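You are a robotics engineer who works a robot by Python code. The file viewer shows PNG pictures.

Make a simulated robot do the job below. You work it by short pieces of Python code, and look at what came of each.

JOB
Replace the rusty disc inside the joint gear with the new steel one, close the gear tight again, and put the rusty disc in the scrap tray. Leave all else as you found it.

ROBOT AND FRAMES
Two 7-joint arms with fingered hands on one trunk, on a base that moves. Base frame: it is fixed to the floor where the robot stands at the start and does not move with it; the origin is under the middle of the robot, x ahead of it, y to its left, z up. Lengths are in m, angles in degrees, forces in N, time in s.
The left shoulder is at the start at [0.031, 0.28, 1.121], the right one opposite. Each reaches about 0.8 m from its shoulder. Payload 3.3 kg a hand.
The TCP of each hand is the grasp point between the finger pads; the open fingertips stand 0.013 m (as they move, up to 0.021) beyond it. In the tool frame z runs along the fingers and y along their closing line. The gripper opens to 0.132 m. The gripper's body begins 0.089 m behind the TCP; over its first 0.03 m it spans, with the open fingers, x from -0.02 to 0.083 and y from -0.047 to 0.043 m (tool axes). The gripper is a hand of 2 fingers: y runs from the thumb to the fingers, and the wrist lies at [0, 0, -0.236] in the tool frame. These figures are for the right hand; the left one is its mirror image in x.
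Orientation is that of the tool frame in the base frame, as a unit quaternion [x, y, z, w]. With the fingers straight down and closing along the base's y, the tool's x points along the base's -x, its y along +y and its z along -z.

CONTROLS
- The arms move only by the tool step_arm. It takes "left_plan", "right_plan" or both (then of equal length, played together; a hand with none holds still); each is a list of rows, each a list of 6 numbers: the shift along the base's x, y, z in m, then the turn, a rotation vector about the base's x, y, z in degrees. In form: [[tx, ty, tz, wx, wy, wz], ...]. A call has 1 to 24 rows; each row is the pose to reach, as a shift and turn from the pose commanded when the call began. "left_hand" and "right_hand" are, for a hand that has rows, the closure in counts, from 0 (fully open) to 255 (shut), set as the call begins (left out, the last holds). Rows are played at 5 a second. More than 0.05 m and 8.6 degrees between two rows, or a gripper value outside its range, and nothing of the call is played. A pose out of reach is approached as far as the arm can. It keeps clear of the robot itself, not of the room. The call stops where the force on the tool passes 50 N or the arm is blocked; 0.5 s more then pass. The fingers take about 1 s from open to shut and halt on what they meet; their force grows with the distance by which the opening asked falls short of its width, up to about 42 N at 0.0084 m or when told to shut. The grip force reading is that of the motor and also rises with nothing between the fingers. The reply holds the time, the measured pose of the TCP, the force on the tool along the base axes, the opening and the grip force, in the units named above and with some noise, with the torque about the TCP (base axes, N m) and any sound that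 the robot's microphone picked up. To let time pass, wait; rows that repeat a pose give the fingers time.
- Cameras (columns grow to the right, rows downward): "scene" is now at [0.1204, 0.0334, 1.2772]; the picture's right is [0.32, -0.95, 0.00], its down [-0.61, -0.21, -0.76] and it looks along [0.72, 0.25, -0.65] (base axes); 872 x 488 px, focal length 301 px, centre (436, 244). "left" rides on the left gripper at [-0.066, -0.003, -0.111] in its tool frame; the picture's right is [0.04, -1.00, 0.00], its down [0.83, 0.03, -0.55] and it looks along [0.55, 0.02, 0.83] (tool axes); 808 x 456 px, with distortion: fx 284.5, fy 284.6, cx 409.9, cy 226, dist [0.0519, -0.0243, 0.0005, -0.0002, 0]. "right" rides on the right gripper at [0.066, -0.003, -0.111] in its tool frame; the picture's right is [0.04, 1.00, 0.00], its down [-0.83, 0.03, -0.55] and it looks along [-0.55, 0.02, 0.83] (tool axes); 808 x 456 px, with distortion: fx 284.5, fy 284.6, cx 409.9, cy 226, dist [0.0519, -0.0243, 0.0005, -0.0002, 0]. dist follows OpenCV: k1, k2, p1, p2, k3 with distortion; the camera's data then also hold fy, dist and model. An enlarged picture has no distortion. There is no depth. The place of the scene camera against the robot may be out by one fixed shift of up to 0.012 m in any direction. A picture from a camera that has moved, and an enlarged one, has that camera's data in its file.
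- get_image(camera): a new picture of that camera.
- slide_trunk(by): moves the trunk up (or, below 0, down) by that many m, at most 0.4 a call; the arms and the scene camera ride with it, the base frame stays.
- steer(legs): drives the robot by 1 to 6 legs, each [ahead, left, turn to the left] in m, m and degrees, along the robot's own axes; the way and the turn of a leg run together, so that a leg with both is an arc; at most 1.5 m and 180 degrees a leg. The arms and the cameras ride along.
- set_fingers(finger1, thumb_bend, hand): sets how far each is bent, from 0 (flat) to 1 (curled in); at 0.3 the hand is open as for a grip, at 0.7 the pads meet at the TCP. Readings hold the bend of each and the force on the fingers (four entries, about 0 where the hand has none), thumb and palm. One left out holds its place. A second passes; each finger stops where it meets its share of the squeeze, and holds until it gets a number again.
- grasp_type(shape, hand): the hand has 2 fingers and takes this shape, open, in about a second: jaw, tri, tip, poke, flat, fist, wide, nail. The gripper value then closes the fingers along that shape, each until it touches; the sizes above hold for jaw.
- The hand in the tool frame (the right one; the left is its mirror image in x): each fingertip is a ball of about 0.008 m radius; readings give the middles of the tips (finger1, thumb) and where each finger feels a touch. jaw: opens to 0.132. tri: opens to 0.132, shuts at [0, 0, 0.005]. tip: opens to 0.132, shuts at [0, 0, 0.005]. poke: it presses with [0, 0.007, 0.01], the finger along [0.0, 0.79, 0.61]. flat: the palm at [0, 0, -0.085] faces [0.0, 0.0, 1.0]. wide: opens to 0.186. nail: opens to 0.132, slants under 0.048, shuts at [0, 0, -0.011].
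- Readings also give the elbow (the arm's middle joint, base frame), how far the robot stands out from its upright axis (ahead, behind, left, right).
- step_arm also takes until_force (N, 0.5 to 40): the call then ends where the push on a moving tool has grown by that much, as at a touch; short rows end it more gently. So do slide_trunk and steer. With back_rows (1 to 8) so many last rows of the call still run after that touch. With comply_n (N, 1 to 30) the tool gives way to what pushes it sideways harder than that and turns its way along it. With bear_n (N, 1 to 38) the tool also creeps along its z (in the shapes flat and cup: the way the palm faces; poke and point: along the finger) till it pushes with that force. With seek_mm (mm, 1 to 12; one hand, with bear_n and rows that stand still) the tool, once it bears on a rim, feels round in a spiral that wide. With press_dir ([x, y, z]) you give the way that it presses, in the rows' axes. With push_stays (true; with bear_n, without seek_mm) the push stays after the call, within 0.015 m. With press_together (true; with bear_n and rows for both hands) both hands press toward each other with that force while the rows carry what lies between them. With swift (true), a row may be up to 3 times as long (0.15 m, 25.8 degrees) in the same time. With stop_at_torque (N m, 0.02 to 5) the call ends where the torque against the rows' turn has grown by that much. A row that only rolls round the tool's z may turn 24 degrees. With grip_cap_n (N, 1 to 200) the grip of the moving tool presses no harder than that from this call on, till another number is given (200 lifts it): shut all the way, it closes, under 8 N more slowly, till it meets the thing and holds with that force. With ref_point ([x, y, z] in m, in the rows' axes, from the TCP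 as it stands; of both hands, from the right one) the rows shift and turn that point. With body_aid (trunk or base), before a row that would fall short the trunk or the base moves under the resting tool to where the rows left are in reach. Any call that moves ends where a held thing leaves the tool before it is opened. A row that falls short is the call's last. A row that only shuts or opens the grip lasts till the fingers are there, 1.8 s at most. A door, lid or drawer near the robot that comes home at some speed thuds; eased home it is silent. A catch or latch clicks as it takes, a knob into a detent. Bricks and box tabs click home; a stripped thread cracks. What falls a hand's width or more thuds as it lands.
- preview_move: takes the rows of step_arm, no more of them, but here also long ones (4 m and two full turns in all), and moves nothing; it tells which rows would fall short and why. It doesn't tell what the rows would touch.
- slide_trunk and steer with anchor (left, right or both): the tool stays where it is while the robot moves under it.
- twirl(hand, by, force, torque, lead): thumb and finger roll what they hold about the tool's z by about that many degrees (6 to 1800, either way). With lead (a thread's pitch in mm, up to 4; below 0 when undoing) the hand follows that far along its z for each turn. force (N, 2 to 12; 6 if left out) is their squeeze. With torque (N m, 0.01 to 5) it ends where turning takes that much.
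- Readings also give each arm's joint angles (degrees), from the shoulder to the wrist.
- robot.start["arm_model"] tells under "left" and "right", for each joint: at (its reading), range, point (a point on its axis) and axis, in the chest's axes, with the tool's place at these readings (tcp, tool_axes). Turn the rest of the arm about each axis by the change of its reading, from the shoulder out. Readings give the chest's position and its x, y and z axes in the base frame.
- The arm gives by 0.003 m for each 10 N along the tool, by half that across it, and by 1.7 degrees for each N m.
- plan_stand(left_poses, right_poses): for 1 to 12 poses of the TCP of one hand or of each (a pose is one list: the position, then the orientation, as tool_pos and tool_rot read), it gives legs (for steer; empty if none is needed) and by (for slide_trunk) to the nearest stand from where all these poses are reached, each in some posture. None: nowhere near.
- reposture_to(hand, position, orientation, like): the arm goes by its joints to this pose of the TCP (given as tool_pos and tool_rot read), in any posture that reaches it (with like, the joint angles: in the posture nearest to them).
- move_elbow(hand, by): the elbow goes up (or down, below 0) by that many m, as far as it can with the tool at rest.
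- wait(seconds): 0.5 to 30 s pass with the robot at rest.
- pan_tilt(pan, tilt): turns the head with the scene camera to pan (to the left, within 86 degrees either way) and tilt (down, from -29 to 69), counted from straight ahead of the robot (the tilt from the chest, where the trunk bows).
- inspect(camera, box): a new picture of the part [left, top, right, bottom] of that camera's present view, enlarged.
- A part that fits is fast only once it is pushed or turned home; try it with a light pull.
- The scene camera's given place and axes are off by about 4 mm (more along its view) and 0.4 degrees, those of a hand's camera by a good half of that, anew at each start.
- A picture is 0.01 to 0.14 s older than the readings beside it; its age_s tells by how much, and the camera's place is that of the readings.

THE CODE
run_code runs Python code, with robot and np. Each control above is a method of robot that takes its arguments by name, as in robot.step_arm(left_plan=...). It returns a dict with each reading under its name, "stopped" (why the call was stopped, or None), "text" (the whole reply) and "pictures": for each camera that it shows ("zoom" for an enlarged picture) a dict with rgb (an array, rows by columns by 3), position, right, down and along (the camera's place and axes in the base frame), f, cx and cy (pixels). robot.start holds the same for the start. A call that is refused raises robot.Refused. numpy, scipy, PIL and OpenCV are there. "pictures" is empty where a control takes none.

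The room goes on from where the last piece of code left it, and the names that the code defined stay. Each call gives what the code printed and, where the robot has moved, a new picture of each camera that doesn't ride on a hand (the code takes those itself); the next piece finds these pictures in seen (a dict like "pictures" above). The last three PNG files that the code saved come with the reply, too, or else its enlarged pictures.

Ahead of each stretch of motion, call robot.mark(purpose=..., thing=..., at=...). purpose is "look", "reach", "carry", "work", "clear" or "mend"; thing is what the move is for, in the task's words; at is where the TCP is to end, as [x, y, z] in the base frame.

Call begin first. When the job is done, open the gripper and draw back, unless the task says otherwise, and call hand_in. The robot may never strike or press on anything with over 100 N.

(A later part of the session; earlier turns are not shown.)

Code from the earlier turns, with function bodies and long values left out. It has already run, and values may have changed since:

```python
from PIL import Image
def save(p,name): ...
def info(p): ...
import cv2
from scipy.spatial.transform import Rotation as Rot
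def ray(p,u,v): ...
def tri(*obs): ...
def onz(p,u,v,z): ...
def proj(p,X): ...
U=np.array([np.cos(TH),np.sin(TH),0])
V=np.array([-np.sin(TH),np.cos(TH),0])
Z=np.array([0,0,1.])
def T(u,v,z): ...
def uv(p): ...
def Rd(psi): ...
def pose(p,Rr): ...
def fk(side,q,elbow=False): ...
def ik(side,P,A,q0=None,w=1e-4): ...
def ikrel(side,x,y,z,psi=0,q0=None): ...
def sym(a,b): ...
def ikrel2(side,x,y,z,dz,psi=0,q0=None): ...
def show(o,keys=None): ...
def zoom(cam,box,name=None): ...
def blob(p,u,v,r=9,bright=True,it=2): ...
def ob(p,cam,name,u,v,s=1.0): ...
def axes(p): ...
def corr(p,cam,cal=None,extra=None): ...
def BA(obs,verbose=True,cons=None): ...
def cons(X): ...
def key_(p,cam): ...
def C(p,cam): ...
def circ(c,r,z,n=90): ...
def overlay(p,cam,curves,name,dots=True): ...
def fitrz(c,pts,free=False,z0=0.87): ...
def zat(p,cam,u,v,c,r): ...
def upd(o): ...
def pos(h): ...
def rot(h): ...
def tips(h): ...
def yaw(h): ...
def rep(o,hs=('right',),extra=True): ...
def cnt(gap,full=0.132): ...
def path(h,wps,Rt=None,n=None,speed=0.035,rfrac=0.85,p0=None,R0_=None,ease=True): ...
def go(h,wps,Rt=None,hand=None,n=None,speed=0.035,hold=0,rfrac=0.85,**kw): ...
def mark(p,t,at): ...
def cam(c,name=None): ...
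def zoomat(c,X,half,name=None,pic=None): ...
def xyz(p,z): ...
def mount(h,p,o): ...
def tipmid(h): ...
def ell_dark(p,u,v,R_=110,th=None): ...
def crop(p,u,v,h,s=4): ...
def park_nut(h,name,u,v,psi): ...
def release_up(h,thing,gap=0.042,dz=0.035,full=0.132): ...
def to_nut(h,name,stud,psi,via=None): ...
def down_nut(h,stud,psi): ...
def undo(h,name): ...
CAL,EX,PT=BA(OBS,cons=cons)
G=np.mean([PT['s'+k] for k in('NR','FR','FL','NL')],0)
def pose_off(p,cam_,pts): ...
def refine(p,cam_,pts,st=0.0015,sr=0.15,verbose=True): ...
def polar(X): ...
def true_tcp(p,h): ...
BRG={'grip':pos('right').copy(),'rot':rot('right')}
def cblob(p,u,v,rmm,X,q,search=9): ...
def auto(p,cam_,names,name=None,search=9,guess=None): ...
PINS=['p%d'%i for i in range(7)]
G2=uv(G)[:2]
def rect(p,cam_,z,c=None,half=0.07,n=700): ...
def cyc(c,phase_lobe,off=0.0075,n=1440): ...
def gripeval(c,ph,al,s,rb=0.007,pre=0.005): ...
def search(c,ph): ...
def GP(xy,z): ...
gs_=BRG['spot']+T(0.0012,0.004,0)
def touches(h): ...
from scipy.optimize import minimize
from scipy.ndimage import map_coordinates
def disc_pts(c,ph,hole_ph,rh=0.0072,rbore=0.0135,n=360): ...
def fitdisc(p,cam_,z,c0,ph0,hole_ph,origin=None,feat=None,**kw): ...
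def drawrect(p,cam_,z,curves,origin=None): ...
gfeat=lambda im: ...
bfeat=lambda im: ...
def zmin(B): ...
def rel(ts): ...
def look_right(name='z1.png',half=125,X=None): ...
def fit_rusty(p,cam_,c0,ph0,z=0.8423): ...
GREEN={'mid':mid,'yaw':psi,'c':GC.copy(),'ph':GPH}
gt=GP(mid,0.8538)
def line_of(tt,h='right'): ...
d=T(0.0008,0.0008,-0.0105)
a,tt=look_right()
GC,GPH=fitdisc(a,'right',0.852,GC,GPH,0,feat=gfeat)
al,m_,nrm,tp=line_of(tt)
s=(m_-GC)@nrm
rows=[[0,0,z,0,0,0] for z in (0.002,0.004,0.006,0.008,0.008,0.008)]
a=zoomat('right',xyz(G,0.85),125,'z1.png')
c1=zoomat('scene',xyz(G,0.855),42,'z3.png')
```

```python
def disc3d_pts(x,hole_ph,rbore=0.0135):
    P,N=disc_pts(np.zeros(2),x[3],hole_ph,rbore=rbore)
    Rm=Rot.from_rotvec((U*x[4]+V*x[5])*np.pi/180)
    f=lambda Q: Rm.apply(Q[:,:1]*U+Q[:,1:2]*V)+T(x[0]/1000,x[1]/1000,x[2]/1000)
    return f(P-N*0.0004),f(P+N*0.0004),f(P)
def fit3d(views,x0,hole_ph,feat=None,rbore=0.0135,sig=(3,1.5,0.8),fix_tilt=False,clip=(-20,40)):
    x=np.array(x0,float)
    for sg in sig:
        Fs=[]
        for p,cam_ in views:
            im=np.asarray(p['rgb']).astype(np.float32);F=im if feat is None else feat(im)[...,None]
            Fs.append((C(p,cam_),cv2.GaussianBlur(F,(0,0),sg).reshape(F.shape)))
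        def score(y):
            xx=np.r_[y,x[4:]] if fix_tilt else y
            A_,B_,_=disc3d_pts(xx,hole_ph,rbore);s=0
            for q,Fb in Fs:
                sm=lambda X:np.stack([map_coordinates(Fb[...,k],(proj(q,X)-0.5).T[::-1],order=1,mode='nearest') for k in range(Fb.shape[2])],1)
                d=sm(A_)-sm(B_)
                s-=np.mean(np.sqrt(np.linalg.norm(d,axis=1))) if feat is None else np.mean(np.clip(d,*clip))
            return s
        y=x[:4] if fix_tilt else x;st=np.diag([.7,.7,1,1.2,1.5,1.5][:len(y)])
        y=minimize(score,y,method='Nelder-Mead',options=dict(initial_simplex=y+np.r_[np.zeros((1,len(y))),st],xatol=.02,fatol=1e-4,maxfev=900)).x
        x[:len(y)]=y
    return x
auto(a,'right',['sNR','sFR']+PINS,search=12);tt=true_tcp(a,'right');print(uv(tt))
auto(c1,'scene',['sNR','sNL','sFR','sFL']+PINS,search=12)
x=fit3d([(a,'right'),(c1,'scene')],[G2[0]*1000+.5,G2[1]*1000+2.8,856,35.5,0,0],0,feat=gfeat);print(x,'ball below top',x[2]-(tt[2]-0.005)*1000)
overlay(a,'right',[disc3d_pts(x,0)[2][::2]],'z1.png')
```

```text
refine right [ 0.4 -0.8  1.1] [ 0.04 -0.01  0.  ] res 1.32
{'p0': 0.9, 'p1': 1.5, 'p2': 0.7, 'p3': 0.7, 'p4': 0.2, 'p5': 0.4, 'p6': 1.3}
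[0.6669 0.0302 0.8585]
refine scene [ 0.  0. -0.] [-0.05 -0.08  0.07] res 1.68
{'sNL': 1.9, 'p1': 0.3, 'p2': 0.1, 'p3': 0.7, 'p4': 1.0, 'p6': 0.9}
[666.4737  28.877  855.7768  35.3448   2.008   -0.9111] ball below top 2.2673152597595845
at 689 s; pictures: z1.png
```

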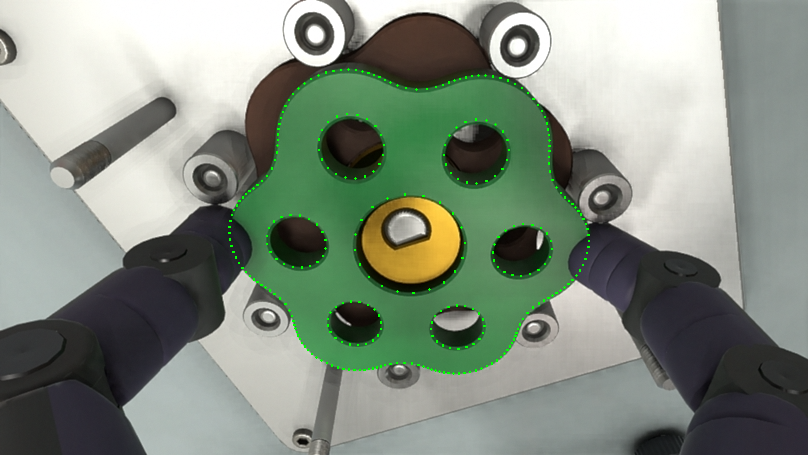

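```python
def inhand(x0,hole_ph=0,feat=gfeat,scene=True,rbore=0.0135,half=125):
    a=zoomat('right',T(x0[0]/1000,x0[1]/1000,x0[2]/1000-0.004),half)
    auto(a,'right',['sNR','sFR']+PINS,search=12);tt=true_tcp(a,'right')
    views=[(a,'right')]
    if scene:
        c1=zoomat('scene',xyz(G,0.86),42);auto(c1,'scene',['sNR','sNL','sFR','sFL']+PINS,search=12);views.append((c1,'scene'))
    x=fit3d(views,x0,hole_ph,feat=feat,rbore=rbore);print('tcp',uv(tt),'disc',x.round(2),'ball below top',round(x[2]-(tt[2]-0.005)*1000,2))
    overlay(a,'right',[disc3d_pts(x,hole_ph,rbore)[2][::2]],'z1.png');return x,tt,a
o=rep(robot.step_arm(right_plan=[[0]*6]*8,right_hand=cnt(0.068),grip_cap_n=14),('right',))
print(rel(touches('right')))
x,tt,a=inhand(x)
```

```text
t 691.0 stopped: None
  > left_mean force: [-0.03, 0.04, -0.24]
  > right_mean force: [1.19, 0.4, -2.65]
  > right_touch: [[-0.0006, 0.0438, 0.0042], [0.0003, -0.0458, 0.0047]]
  > right joints allow a turn about the tool's z of: [150.0, -90.0]
  > stops so far: 1, the hardest at 76 N
  right uvz [0.6664 0.0311 0.8573] yaw 82.0 zaxis [ 0.002 -0.004 -1.   ] F [0.8, 0.1, -1.7] Tq [0.0, 0.05, -0.02] gap 0.0755 grip 14.3 [13.2, 0.0, 0.0, 0.0, 14.2, 0.0]
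    tips [[-0.0001, 0.045, 0.0047], [0.0003, -0.0485, 0.005]] q [109.7, -12.7, -107.9, 79.1, -71.8, 20.1, 27.4]
[array([-0.0394,  0.0239,  0.853 ]), array([ 0.0415, -0.0147,  0.8527])]
refine right [ 0.4 -0.8  1. ] [ 0.04 -0.01 -0.  ] res 1.08
{'p0': 0.9, 'p1': 1.3, 'p2': 0.7, 'p3': 0.7, 'p4': 0.0, 'p5': 0.4, 'p6': 1.2}
refine scene [ 0.  0. -0.] [-0.04 -0.07  0.05] res 1.56
{'sNL': 1.9, 'p1': 0.2, 'p2': 0.3, 'p3': 0.5, 'p4': 1.3, 'p6': 0.8}
tcp [0.6669 0.0304 0.8584] disc [666.4   28.84 855.79  35.29   1.98  -1.23] ball below top 2.42
at 691 s; pictures: scene, z1.png
```

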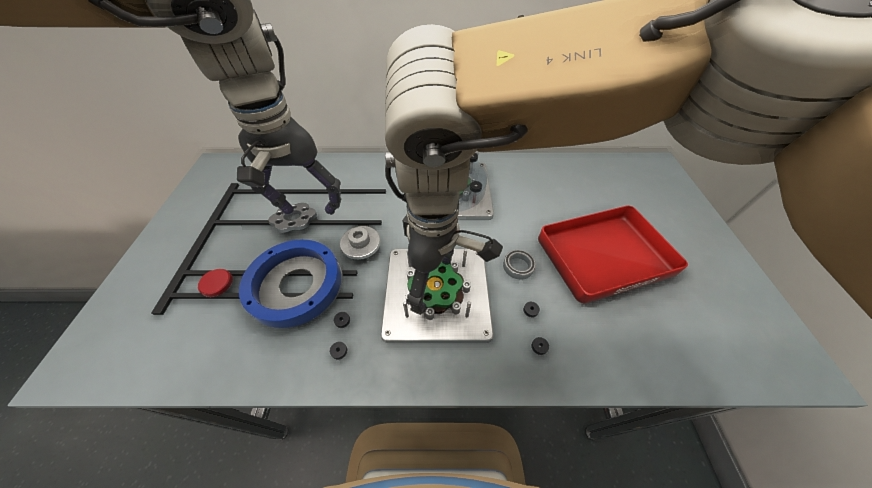

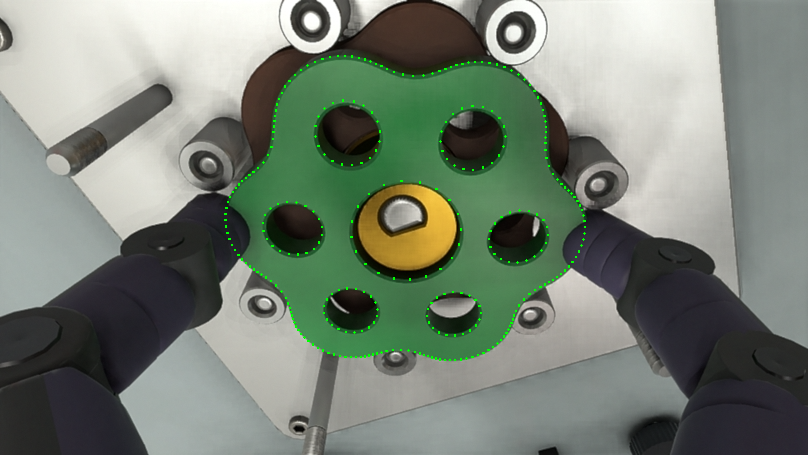

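```python
GREEN['inhand']=x.copy();GREEN['tt1']=tt.copy()
bz=zoomat('scene',BRG['spot'],22,'z2.png');qb=C(bz,'scene')
im=rect(bz,'scene',0.836,uv(BRG['spot'])[:2]);Image.fromarray(im).save('z3.png')
g=cv2.GaussianBlur(im.astype(np.float32).mean(2),(0,0),1.5);t=np.linspace(0,6.283,120)
def ringscore(c):
    sm=lambda r:map_coordinates(g,[(0.07-c[0]/1000-r*np.cos(t))/0.0002-.5,(0.07-c[1]/1000-r*np.sin(t))/0.0002-.5],order=1).mean()
    return sm(0.0228)-0.5*(sm(0.0196)+sm(0.026))
cb=min(((ringscore((i,j)),i,j) for i in np.arange(-5,5,.25) for j in np.arange(-5,5,.25)));print(cb)
BRG['c']=uv(BRG['spot'])[:2]+np.array(cb[1:])/1000;print(BRG['c'])
gs_=T(BRG['c'][0]+0.0,BRG['c'][1]+0.002,0.847)
mark('carry','green disc of the joint gear',gs_)
o=rep(robot.step_arm(right_plan=[[0,0,z,0,0,0] for z in (0.003,0.007,0.012,0.018)],until_force=3),('right',))
if not o['stopped']:
    p=pos('right')
    o=go('right',[xyz(p,0.895),T(0.685,-0.02,0.902),T(0.71,-0.09,0.897),xyz(gs_,0.875),xyz(gs_,0.858)],Rd(82.3),speed=0.022)
    print(touches('right'))
a=zoomat('right',pos('right')-Z*0.005,135,'z1.png')
```

```text
(np.float32(-82.2762), np.float64(2.25), np.float64(-0.5))
[ 0.7214 -0.1199]
t 692.2 stopped: None
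  > right_touch: [[0.0003, 0.0432, 0.0044], [-0.0009, -0.0448, 0.0055]]
  > right joints allow a turn about the tool's z of: [150.0, -90.0]
  > stops so far: 1, the hardest at 76 N
  right uvz [0.6662 0.0303 0.8758] yaw 82.1 zaxis [ 0.002 -0.004 -1.   ] F [0.0, -0.1, -3.0] Tq [0.03, 0.02, 0.01] gap 0.0755 grip 14.4 [13.8, 0.0, 0.1, 0.0, 13.8, 0.1]
    tips [[-0.0001, 0.045, 0.0047], [0.0003, -0.0485, 0.005]] q [112.0, -12.3, -106.3, 79.2, -73.3, 22.2, 27.0]
t 695.8 stopped: None
  > right_touch: [[0.0008, 0.0431, 0.005], [-0.0001, -0.0446, 0.0056]]
  > right joints allow a turn about the tool's z of: [160.0, -200.0]
  > stops so far: 1, the hardest at 76 N
  right uvz [ 0.7225 -0.1174  0.8587] yaw 82.0 zaxis [ 0.002 -0.004 -1.   ] F [0.2, -0.4, -3.6] Tq [0.01, 0.0, 0.0] gap 0.0755 grip 14.0 [13.7, 0.0, 0.1, 0.1, 13.8, 0.1]
    tips [[-0.0001, 0.045, 0.0047], [0.0003, -0.0485, 0.005]] q [113.1, 11.0, -116.9, 90.4, -67.1, 19.7, 13.6]
[array([ 0.6831, -0.0999,  0.8536]), array([ 0.7629, -0.1361,  0.8532])]
at 696 s; pictures: scene, z2.png, z3.png, z1.png
```

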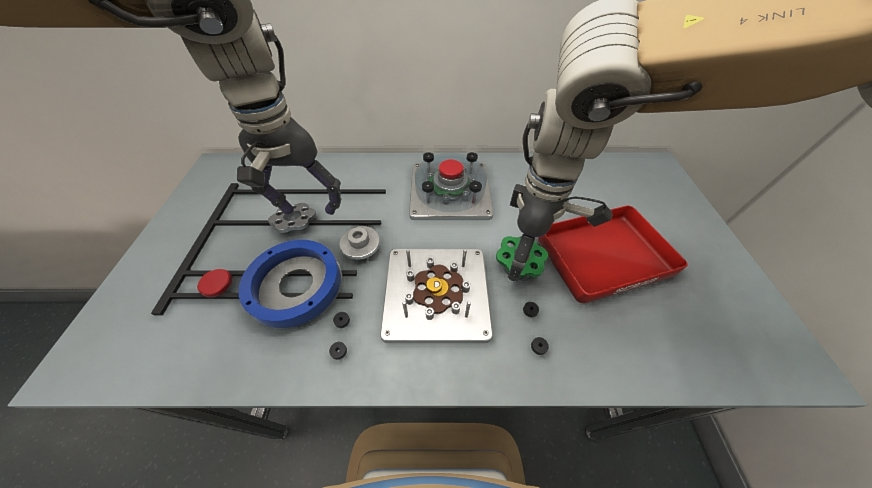

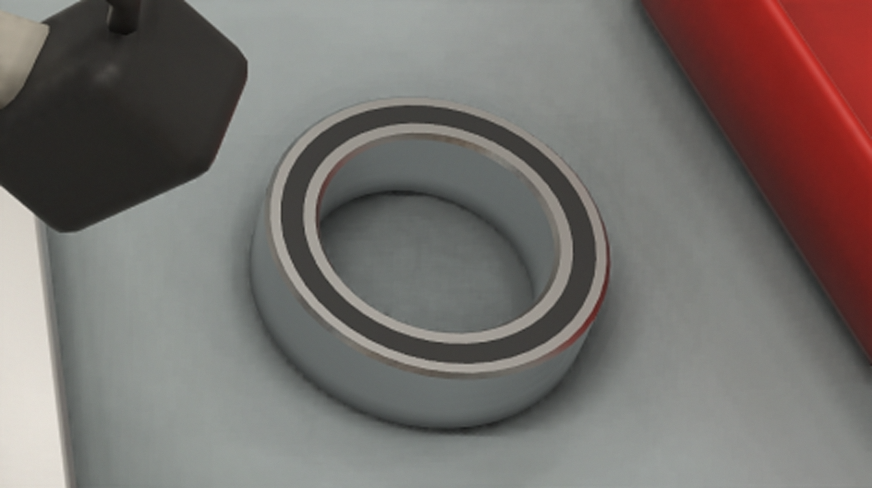

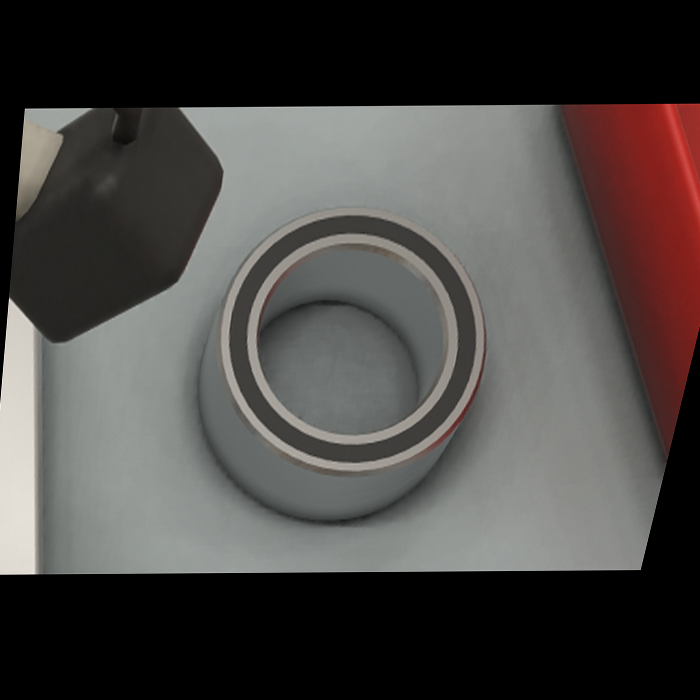

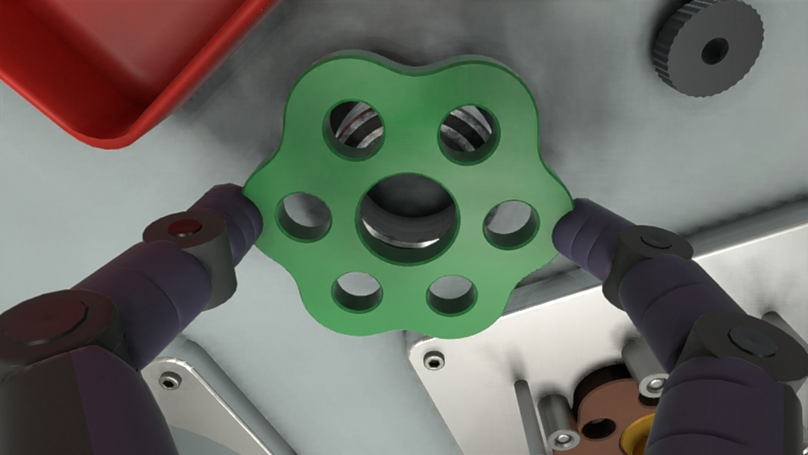

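```python
p=pos('right')
o=go('right',[xyz(p,0.841)],Rd(82.1),n=7,until_force=3.5)
a=zoomat('right',pos('right')-Z*0.005,135,'z1.png')
r_s=zoomat('scene',xyz(G,0.845),36,'z2.png')
```

```text
t 697.6 stopped: stopped in row 6 (right hand): the force on the tool changed by as much as was asked; the commanded pose now lies on the row's line, as far along as the tool got
  > right_touch: [[0.0001, 0.0436, 0.0054], [0.0005, -0.0449, 0.0055]]
  > right joints allow a turn about the tool's z of: [160.0, -200.0]
  > stops so far: 1, the hardest at 76 N
  > stopped in row 6 (right hand): the force on the tool changed by as much as was asked; the commanded pose now lies on the row's line, as far along as the tool got
  right uvz [ 0.7207 -0.1161  0.8473] yaw 82.3 zaxis [ 0.     0.004 -1.   ] F [0.0, -0.4, -0.9] Tq [-0.05, -0.02, 0.0] gap 0.0751 grip 13.7 [14.3, 0.0, 0.1, 0.1, 14.3, 0.0]
    tips [[-0.0001, 0.045, 0.0047], [0.0, -0.0466, 0.0051]] q [111.5, 11.2, -117.2, 90.1, -66.1, 18.3, 13.4]
at 698 s; pictures: scene, z1.png, z2.png
```

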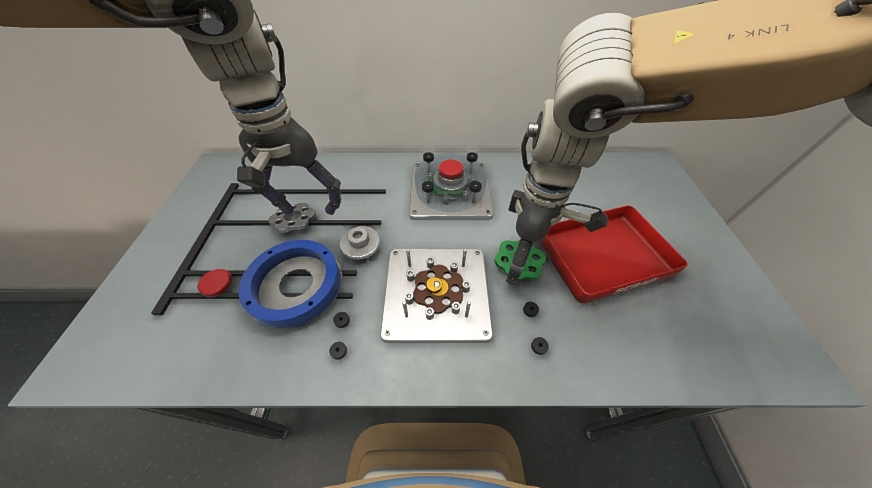

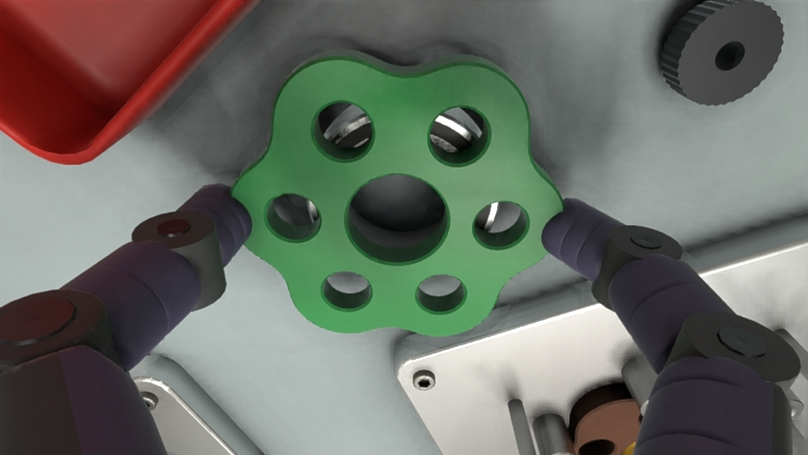

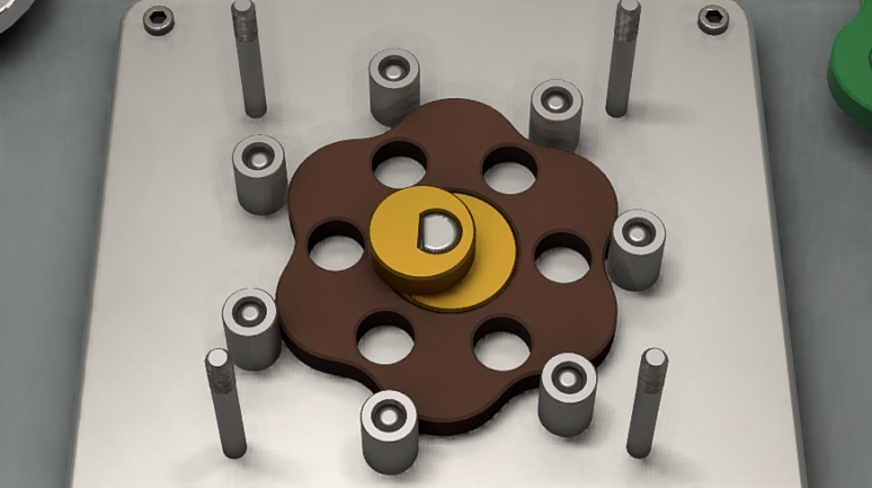

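```python
GREEN['spot']=pos('right').copy()
p=pos('right');end=T(0.70,-0.155,0.915)
mark('clear','green disc of the joint gear',end)
rows=[[0,0,-0.001,0,0,0]]*3+path('right',[p+Z*0.03,end],Rd(95),speed=0.03)
rep(robot.step_arm(right_plan=rows,right_hand=cnt(0.098)),('right',),False)
r_s=zoomat('scene',xyz(G,0.845),36,'z2.png')
r_r=zoomat('right',xyz(G,0.845),50,'z1.png')
auto(r_s,'scene',['sNR','sNL','sFR','sFL']+PINS,search=12);auto(r_r,'right',['sNR','sFR']+PINS,search=14)
rfeat=lambda im:(im[...,0]-im[...,1])*2-np.clip(im[...,0]-130,0,255)*2
x=fit3d([(r_r,'right'),(r_s,'scene')],[G2[0]*1000,G2[1]*1000-3.5,841,-3,0,0],30,feat=None,rbore=0,fix_tilt=True);print(x,x[:2]-G2*1000)
overlay(r_r,'right',[disc3d_pts(x,30,0)[2][::2]],'z1.png');overlay(r_s,'scene',[disc3d_pts(x,30,0)[2][::2]],'z2.png')
gz=zoomat('scene',GREEN['spot'],30,'z3.png')
```

```text
t 699.3 stopped: None
  > right joints allow a turn about the tool's z of: [170.0, -180.0]
  > stops so far: 1, the hardest at 76 N
  right uvz [ 0.6999 -0.1574  0.9151] yaw 95.3 zaxis [-0.002  0.003 -1.   ] F [-0.4, -0.2, -0.3] Tq [0.0, 0.0, 0.0] gap 0.0986 grip 0.0 [0.1, 0.0, 0.1, 0.1, 0.1, 0.1]
refine scene [-0.6  0.   0.3] [-0.   -0.1  -0.03] res 1.68
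{'sNR': 1.1, 'sNL': 1.9, 'p0': 0.1, 'p1': 0.1, 'p2': 0.2, 'p3': 0.7, 'p4': 0.9, 'p5': 0.9, 'p6': 0.4}
refine right [ 1.1 -0.1  1.4] [ 0.07 -0.   -0.04] res 0.6
{'p0': 0.4, 'p1': 0.3, 'p2': 0.7, 'p3': 0.6, 'p4': 0.3}
[666.2106  23.0106 843.4842  -3.255    0.       0.    ] [-0.1295 -3.1841]
at 699 s; pictures: scene, z1.png, z2.png, z3.png
```

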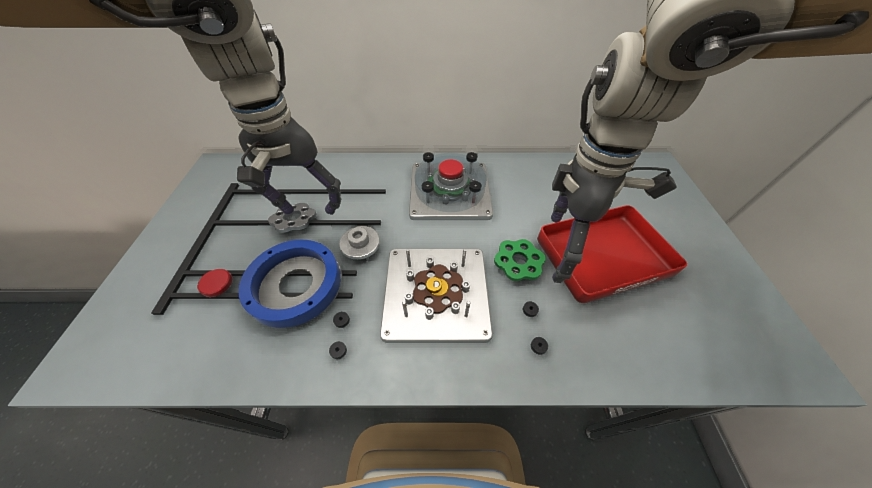

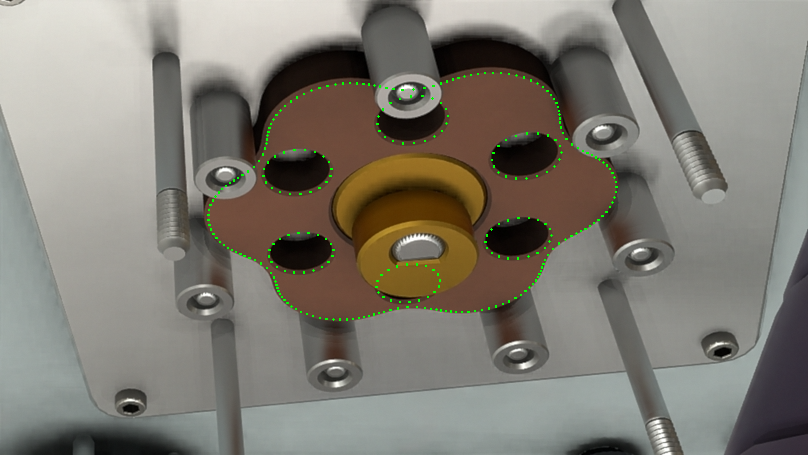

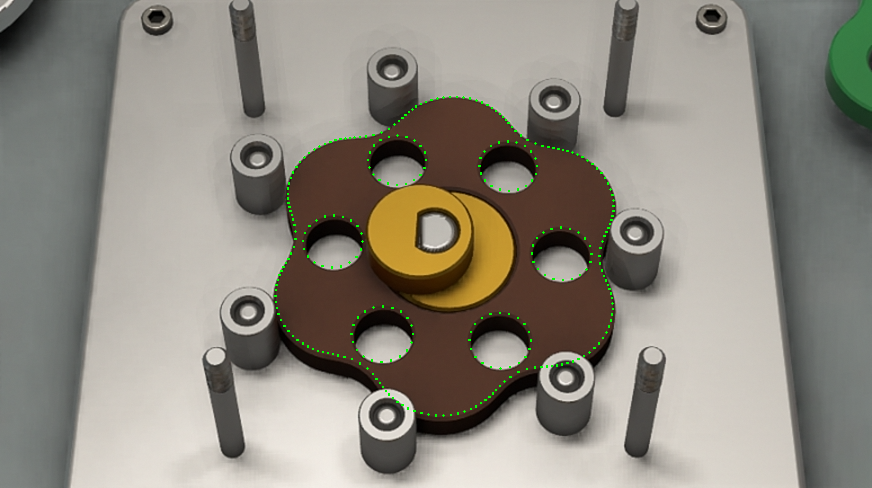

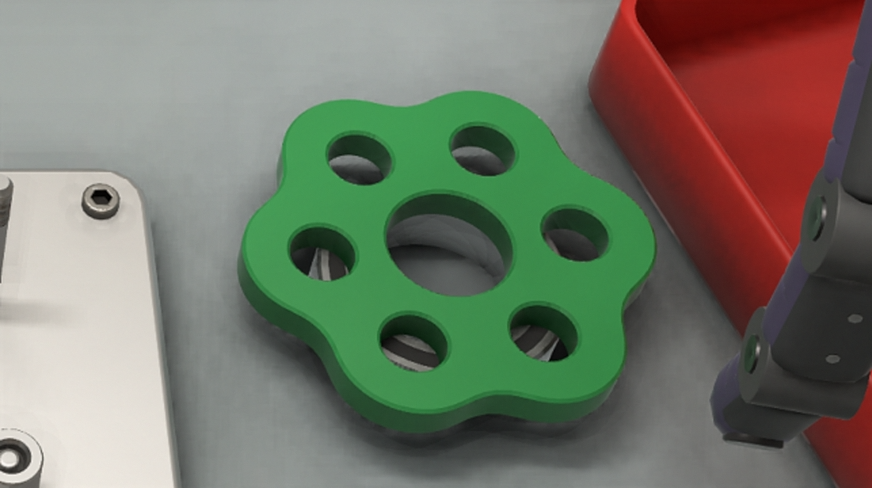

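```python
RC=x[:2]/1000-G2;RPH=x[3]
qs=C(r_s,'scene');qr=C(r_r,'right')
print('upper cam',fitrz(G,[(r_s,'scene',[(367,232),(474,232),(420,184),(420,281)]),(r_r,'right',[(356,257),(479,257),(420,221),(417,298)])],free=True,z0=0.85))
print('lower cam',fitrz(G,[(r_s,'scene',[(513,250),(452,309),(495,293),(490,204)]),(r_r,'right',[(337,200),(484,200),(412,154)])],free=True,z0=0.843))
CAMC=np.array([0.0,0.0035])
ct=GP(CAMC,0.845)
mark('reach','upper cam of the joint gear',ct)
rep(robot.grasp_type(shape='nail',hand='left'),('left',))
o=go('left',[T(0.70,0.11,0.92),xyz(ct,0.902)+V*0.003,xyz(ct,0.878)],Rd(224),hand=cnt(0.036),hold=1)
a=zoomat('left',xyz(G,0.85),125,'z1.png')
b=zoomat('right',xyz(G,0.865),65,'z2.png')
c1=zoomat('scene',xyz(G,0.865),42,'z3.png')
```

```text
upper cam (array([ 0.0131,  0.8519, -0.0011,  0.0034]), np.float64(0.0005973420929323587))
lower cam (array([ 0.0161,  0.8426,  0.0009, -0.0032]), np.float64(0.00036558102243421445))
t 700.2 stopped: None
  > stops so far: 1, the hardest at 76 N
  left uvz [0.7654 0.2349 0.9254] yaw -163.1 zaxis [ 0.001  0.004 -1.   ] F [0.3, 0.4, -0.4] Tq [0.02, 0.01, 0.01] gap 0.1253 grip 0.1 [0.0, 0.0, 0.0, 0.0, 0.0, 0.0]
    tips [[0.0009, 0.0731, 0.0065], [0.0005, -0.074, 0.0046]] q [122.4, 12.9, -125.0, 78.9, -68.5, 33.4, 63.1]
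t 702.6 stopped: None
  > left joints allow a turn about the tool's z of: [50.0, -60.0]
  > stops so far: 1, the hardest at 76 N
  left uvz [0.6655 0.0289 0.8783] yaw -136.1 zaxis [ 0.001  0.008 -1.   ] F [0.4, -0.3, 0.7] Tq [-0.01, 0.01, 0.02] gap 0.0361 grip 0.0 [0.1, 0.0, 0.0, 0.1, 0.1, 0.0]
    tips [[0.0001, 0.0256, -0.011], [-0.0006, -0.0282, -0.0122]] q [114.4, -13.0, -109.3, 79.9, -69.8, 24.9, 120.5]
at 703 s; pictures: scene, z1.png, z2.png, z3.png
```

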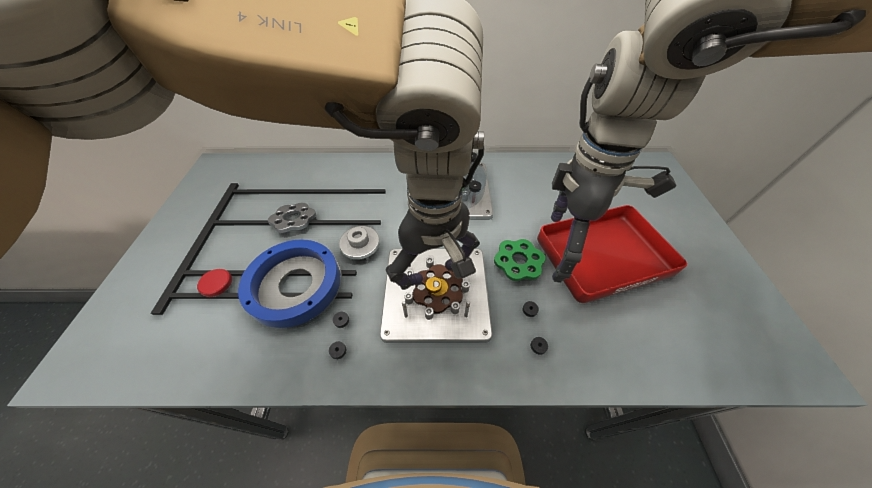

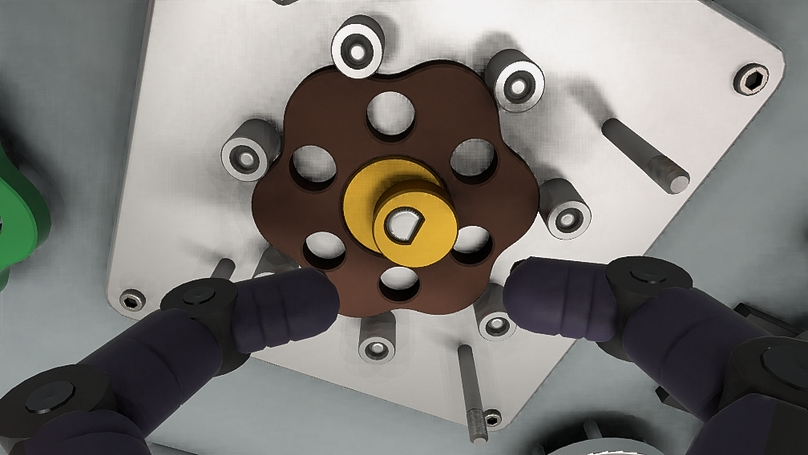

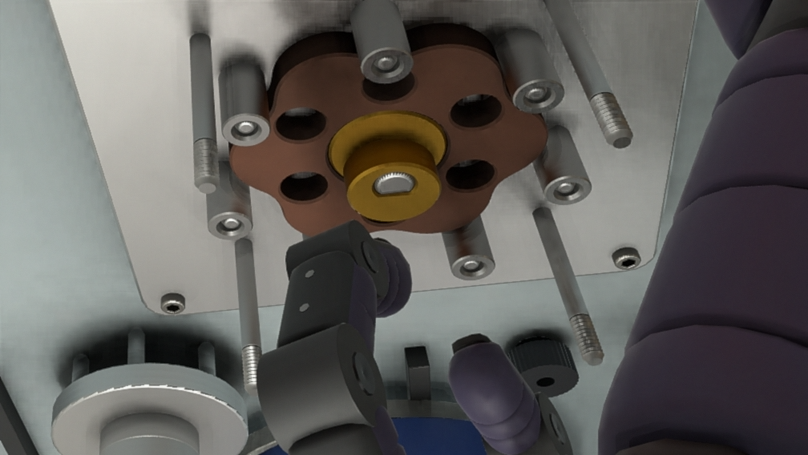

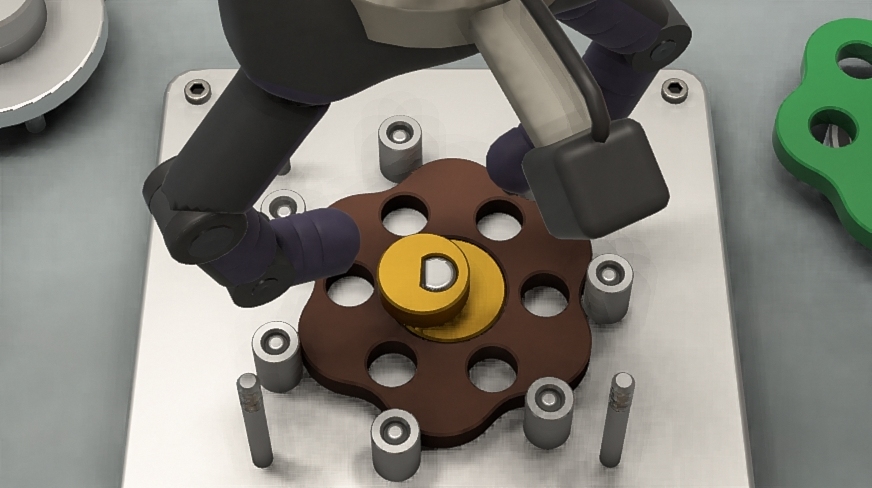

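```python
auto(a,'left',['sNR','sNL']+PINS,search=12);tt=true_tcp(a,'left');print(uv(tt)-np.r_[G2,0])
auto(b,'right',['sNR','sFR']+PINS,search=14)
def on_tool_x(p,h,u,v,xt):
    o_,d_=ray(corr(p,h,CAL),u,v);Ri=rot(h).inv();o_=Ri.apply(o_-pos(h));d_=Ri.apply(d_)
    return o_+d_*(xt-o_[0])/d_[0]
for n,(u,v,xt) in {'knuckle L':(200,294,-0.0105),'knuckle R':(646,274,-0.0105),'mid L':(49,394,-0.011),'tip end L':(340,300,0),'tip end R':(503,293,0),'nail R':(515,262,-0.004),'under R':(590,262,-0.006)}.items():
    print(n,on_tool_x(a,'left',u,v,xt))
def intool(X,h='left',t0=None): return rot(h).inv().apply(X-(tt if t0 is None else t0))
qa=C(a,'left');qb=C(b,'right')
z1_=zoomat('right',tips('left')[1],22,'z1.png')
z2_=zoomat('left',tips('left')[1],40,'z2.png')
print(uv(tips('left')[0]),uv(tips('left')[1]))
overlay(z1_,'right',[tips('left')+(tt-pos('left')),np.array([tt+rot('left').apply([0,y,z]) for y in np.arange(-0.06,-0.009,0.005) for z in(-0.02,-0.015,-0.01,-0.005,0)])],'z1.png')
```

```text
refine left [ 0.1 -0.5  1. ] [ 0.01 -0.04  0.01] res 0.6
{'p0': 0.6, 'p2': 0.2, 'p3': 0.4, 'p4': 0.1, 'p5': 0.3, 'p6': 0.2}
[-0.0007  0.0022  0.8794]
refine right [-0.4 -0.4  1.1] [-0.01  0.02  0.  ] res 0.96
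{'p0': 0.6, 'p1': 1.5, 'p3': 2.6, 'p4': 2.6, 'p5': 2.0}
knuckle L [-0.0105  0.0445 -0.0221]
knuckle R [-0.0105 -0.0473 -0.0204]
mid L [-0.011   0.0591 -0.0516]
tip end L [ 0.      0.0178 -0.0101]
tip end R [ 0.     -0.0205 -0.0095]
nail R [-0.004  -0.0243 -0.0021]
under R [-0.006  -0.0405 -0.0069]
[0.6772 0.006  0.8891] [0.6522 0.0536 0.8907]
at 703 s; pictures: z2.png, z1.png
```

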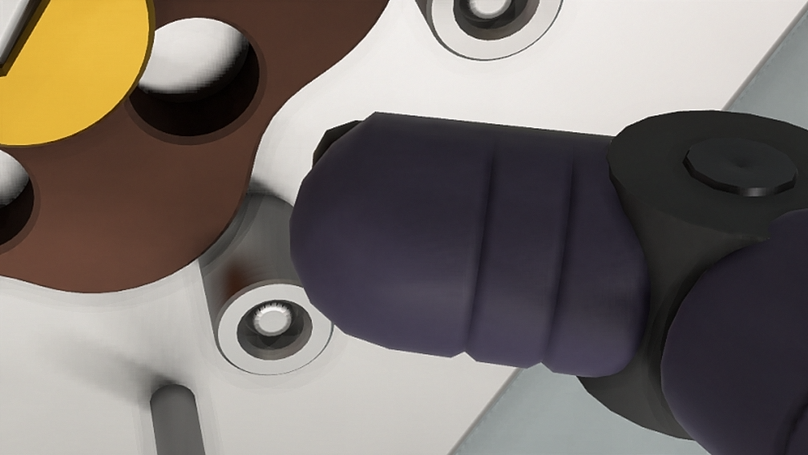

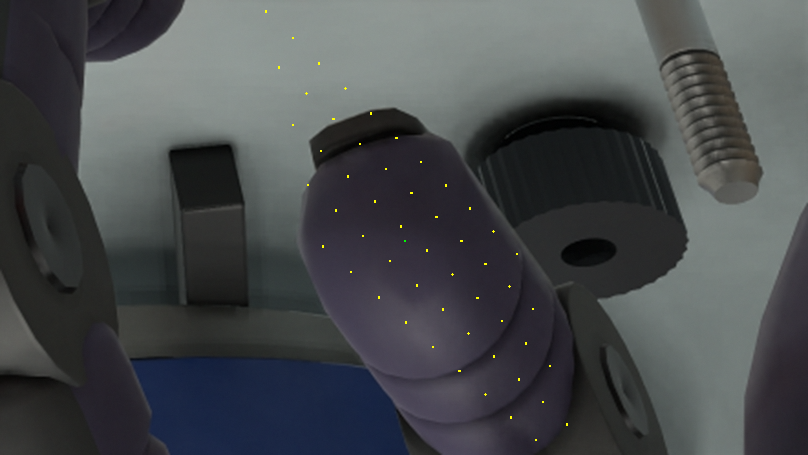

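```python
d=T(0.001,0.0002,0)
p=pos('left')
o=go('left',[p+d+Z*-0.015,p+d+Z*(0.8395-tt[2])],Rd(224),hand=cnt(0.0335),n=10,until_force=2.5)
print(rel(touches('left')))
def look_left(half=125,X=None):
    a=zoomat('left',xyz(G,0.85) if X is None else X,half)
    auto(a,'left',['sNR','sFR','sNL','sFL']+PINS,search=12)
    tt=true_tcp(a,'left');print('true tcp',uv(tt)-np.r_[G2,0])
    return a,tt
a,tt=look_left();save(a,'z1.png')
print([uv(t_)-np.r_[G2,0] for t_ in tips('left')+(tt-pos('left'))])
b=zoomat('right',xyz(G,0.85),40,'z2.png')
c1=zoomat('scene',xyz(G,0.852),30,'z3.png')
```

```text
t 705.1 stopped: stopped in row 10 (left hand): the force on the tool changed by as much as was asked; the commanded pose now lies on the row's line, as far along as the tool got
  > left_touch: [-, [0.0008, -0.0398, -0.0068]]
  > left joints allow a turn about the tool's z of: [60.0, -60.0]
  > stops so far: 1, the hardest at 76 N
  > stopped in row 10 (left hand): the force on the tool changed by as much as was asked; the commanded pose now lies on the row's line, as far along as the tool got
  left uvz [0.6672 0.0282 0.8429] yaw -136.2 zaxis [ 0.    -0.002 -1.   ] F [-0.1, -0.4, 0.3] Tq [0.05, 0.02, -0.03] gap 0.0333 grip 0.0 [0.0, 0.0, 0.0, 0.1, 0.7, 0.1]
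    tips [[0.0003, 0.0239, -0.0109], [0.0001, -0.0261, -0.0121]] q [109.5, -13.0, -111.4, 79.7, -67.6, 20.4, 120.4]
[None, array([-0.0164,  0.0379,  0.8496])]
refine left [-0.3 -1.3  2.4] [ 0.05 -0.08 -0.03] res 1.08
{'p0': 1.3, 'p2': 0.6, 'p3': 0.5, 'p4': 0.9, 'p6': 0.7}
true tcp [0.0007 0.0007 0.8454]
[array([ 0.0118, -0.0205,  0.8563]), array([-0.011 ,  0.0241,  0.8575])]
at 705 s; pictures: scene, z1.png, z2.png, z3.png
```

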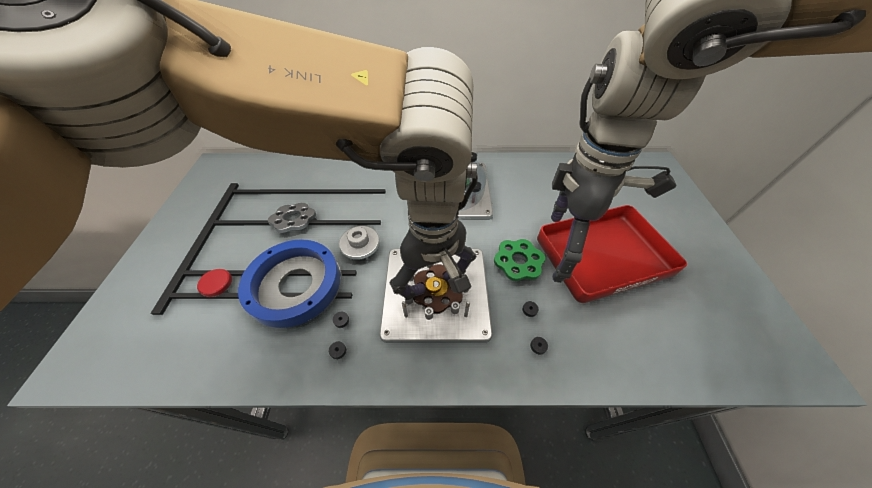

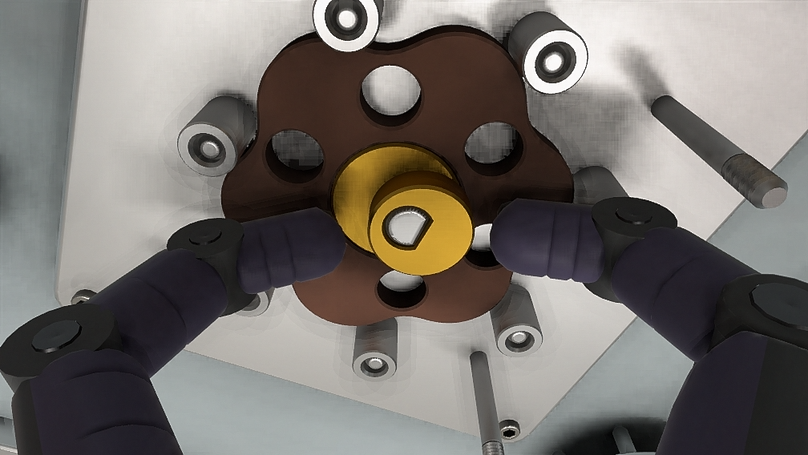

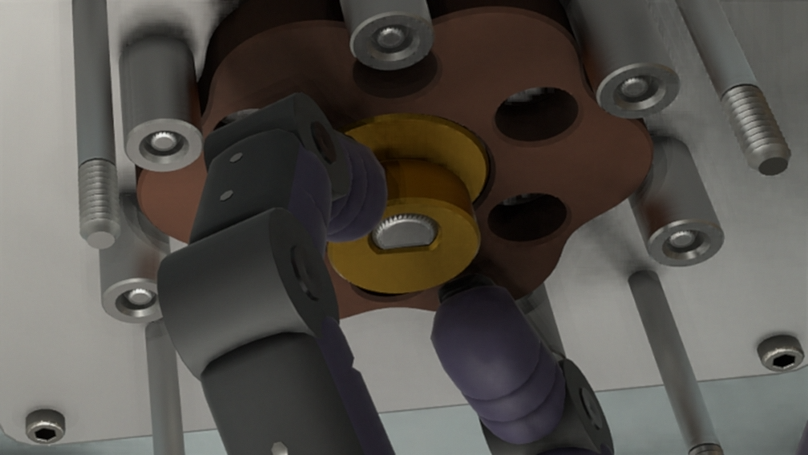

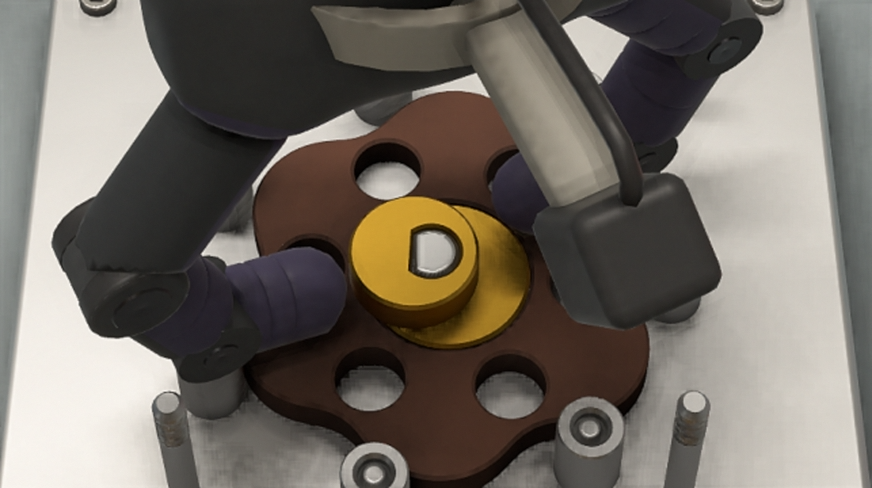

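```python
o=rep(robot.step_arm(left_plan=[[0]*6]*5,left_hand=255,grip_cap_n=5,bear_n=2),('left',))
print(rel(touches('left')))
a,tt=look_left();save(a,'z1.png')
b=zoomat('right',xyz(G,0.85),40,'z2.png')
c1=zoomat('scene',xyz(G,0.852),30,'z3.png')
```

```text
t 707.3 stopped: None
  > left_mean force: [-0.51, -0.49, 2.25]
  > left_touch: [[0.0011, 0.0105, -0.0052], [-0.0001, -0.015, -0.0051]]
  > right_mean force: [-0.08, -0.25, 0.02]
  > left joints allow a turn about the tool's z of: [60.0, -60.0]
  > stops so far: 1, the hardest at 76 N
  left uvz [0.6675 0.0292 0.8443] yaw -136.2 zaxis [ 0.    -0.002 -1.   ] F [-1.4, -0.6, 1.9] Tq [0.04, -0.01, 0.02] gap 0.0198 grip 5.4 [4.1, 0.1, 0.1, 0.0, 4.3, 0.0]
    tips [[0.0003, 0.0169, -0.0118], [-0.0001, -0.0198, -0.0121]] q [109.5, -13.0, -111.4, 79.6, -67.6, 20.4, 120.4]
[array([ 0.0069, -0.0058,  0.8495]), array([-0.0057,  0.0164,  0.8494])]
refine left [ 0.1 -1.2  2. ] [ 0.05 -0.08  0.01] res 1.2
{'p0': 1.2, 'p2': 0.6, 'p3': 0.3, 'p4': 0.9, 'p6': 0.4}
true tcp [0.0015 0.0018 0.8464]
at 707 s; pictures: scene, z1.png, z2.png, z3.png
```

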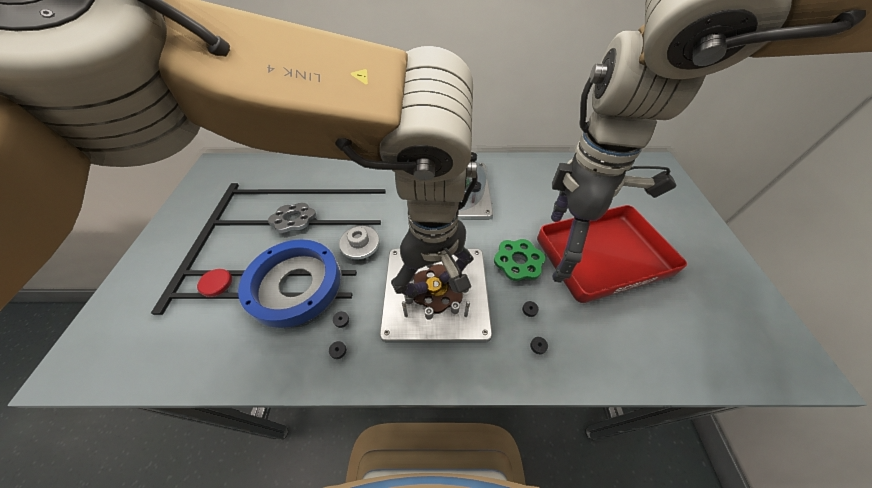

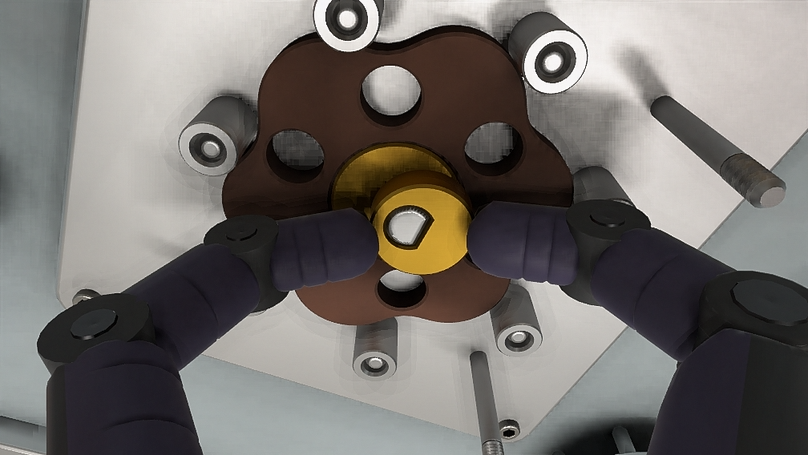

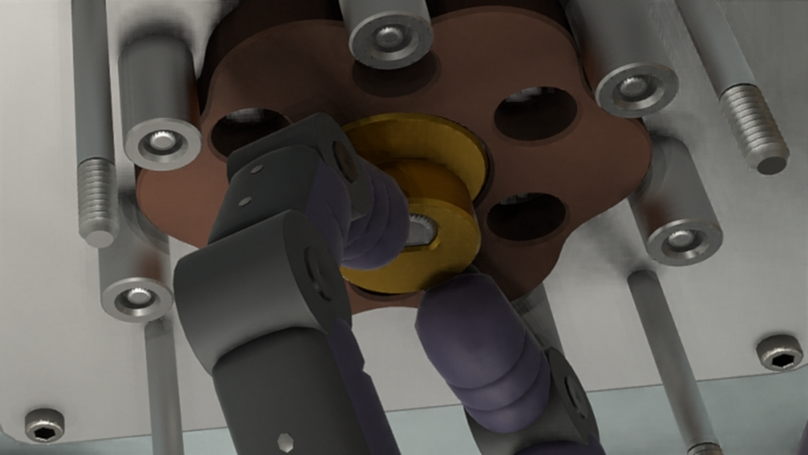

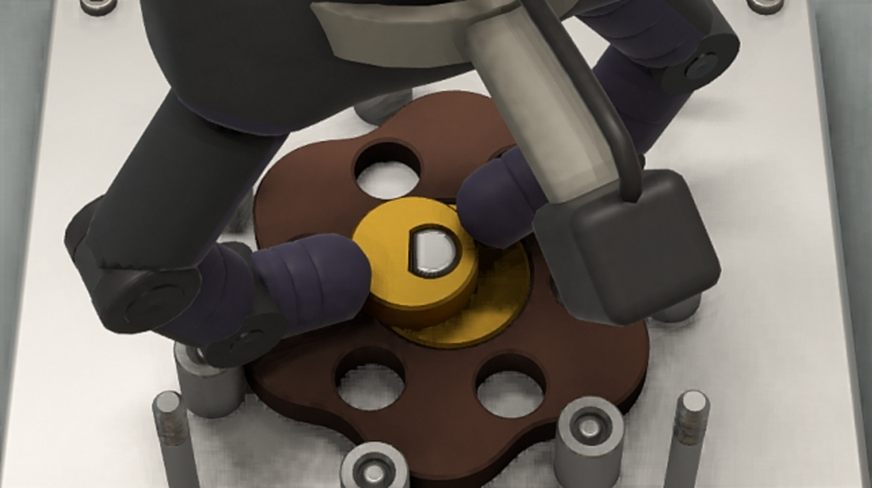

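```python
CAM={'grip':pos('left').copy(),'rot':rot('left'),'pic0':a,'tt':tt}
camspot=T(0.556,0.098,0.823)
mark('carry','upper cam of the joint gear',camspot)
rows=[[0,0,z,0,0,0] for z in (0.002,0.005,0.008,0.008)]
o=rep(robot.step_arm(left_plan=rows),('left',))
print(rel(touches('left')))
a,tt=look_left();save(a,'z1.png')
b=zoomat('right',xyz(G,0.85),40,'z2.png')
c1=zoomat('scene',xyz(G,0.852),30,'z3.png')
```

```text
t 708.2 stopped: None
  > left_touch: [[0.0011, 0.0113, -0.0043], [-0.0002, -0.0149, -0.0032]]
  > left joints allow a turn about the tool's z of: [60.0, -60.0]
  > stops so far: 1, the hardest at 76 N
  left uvz [0.6678 0.029  0.8508] yaw -136.1 zaxis [ 0.002 -0.004 -1.   ] F [0.7, 0.5, -0.1] Tq [0.0, 0.02, 0.03] gap 0.0191 grip 5.3 [3.6, 0.0, 0.0, 0.1, 3.7, 0.0]
    tips [[-0.0001, 0.0164, -0.0113], [0.0002, -0.0204, -0.0112]] q [110.4, -12.8, -110.7, 79.8, -68.2, 21.0, 120.3]
[array([ 0.0075, -0.0067,  0.8552]), array([-0.0055,  0.016 ,  0.8539])]
refine left [-1.1  0.2  2. ] [ 0.04 -0.04  0.02] res 0.96
{'p0': 1.0, 'p2': 0.4, 'p3': 0.3, 'p4': 0.6, 'p6': 0.1}
true tcp [0.0004 0.0032 0.8529]
at 708 s; pictures: scene, z1.png, z2.png, z3.png
```

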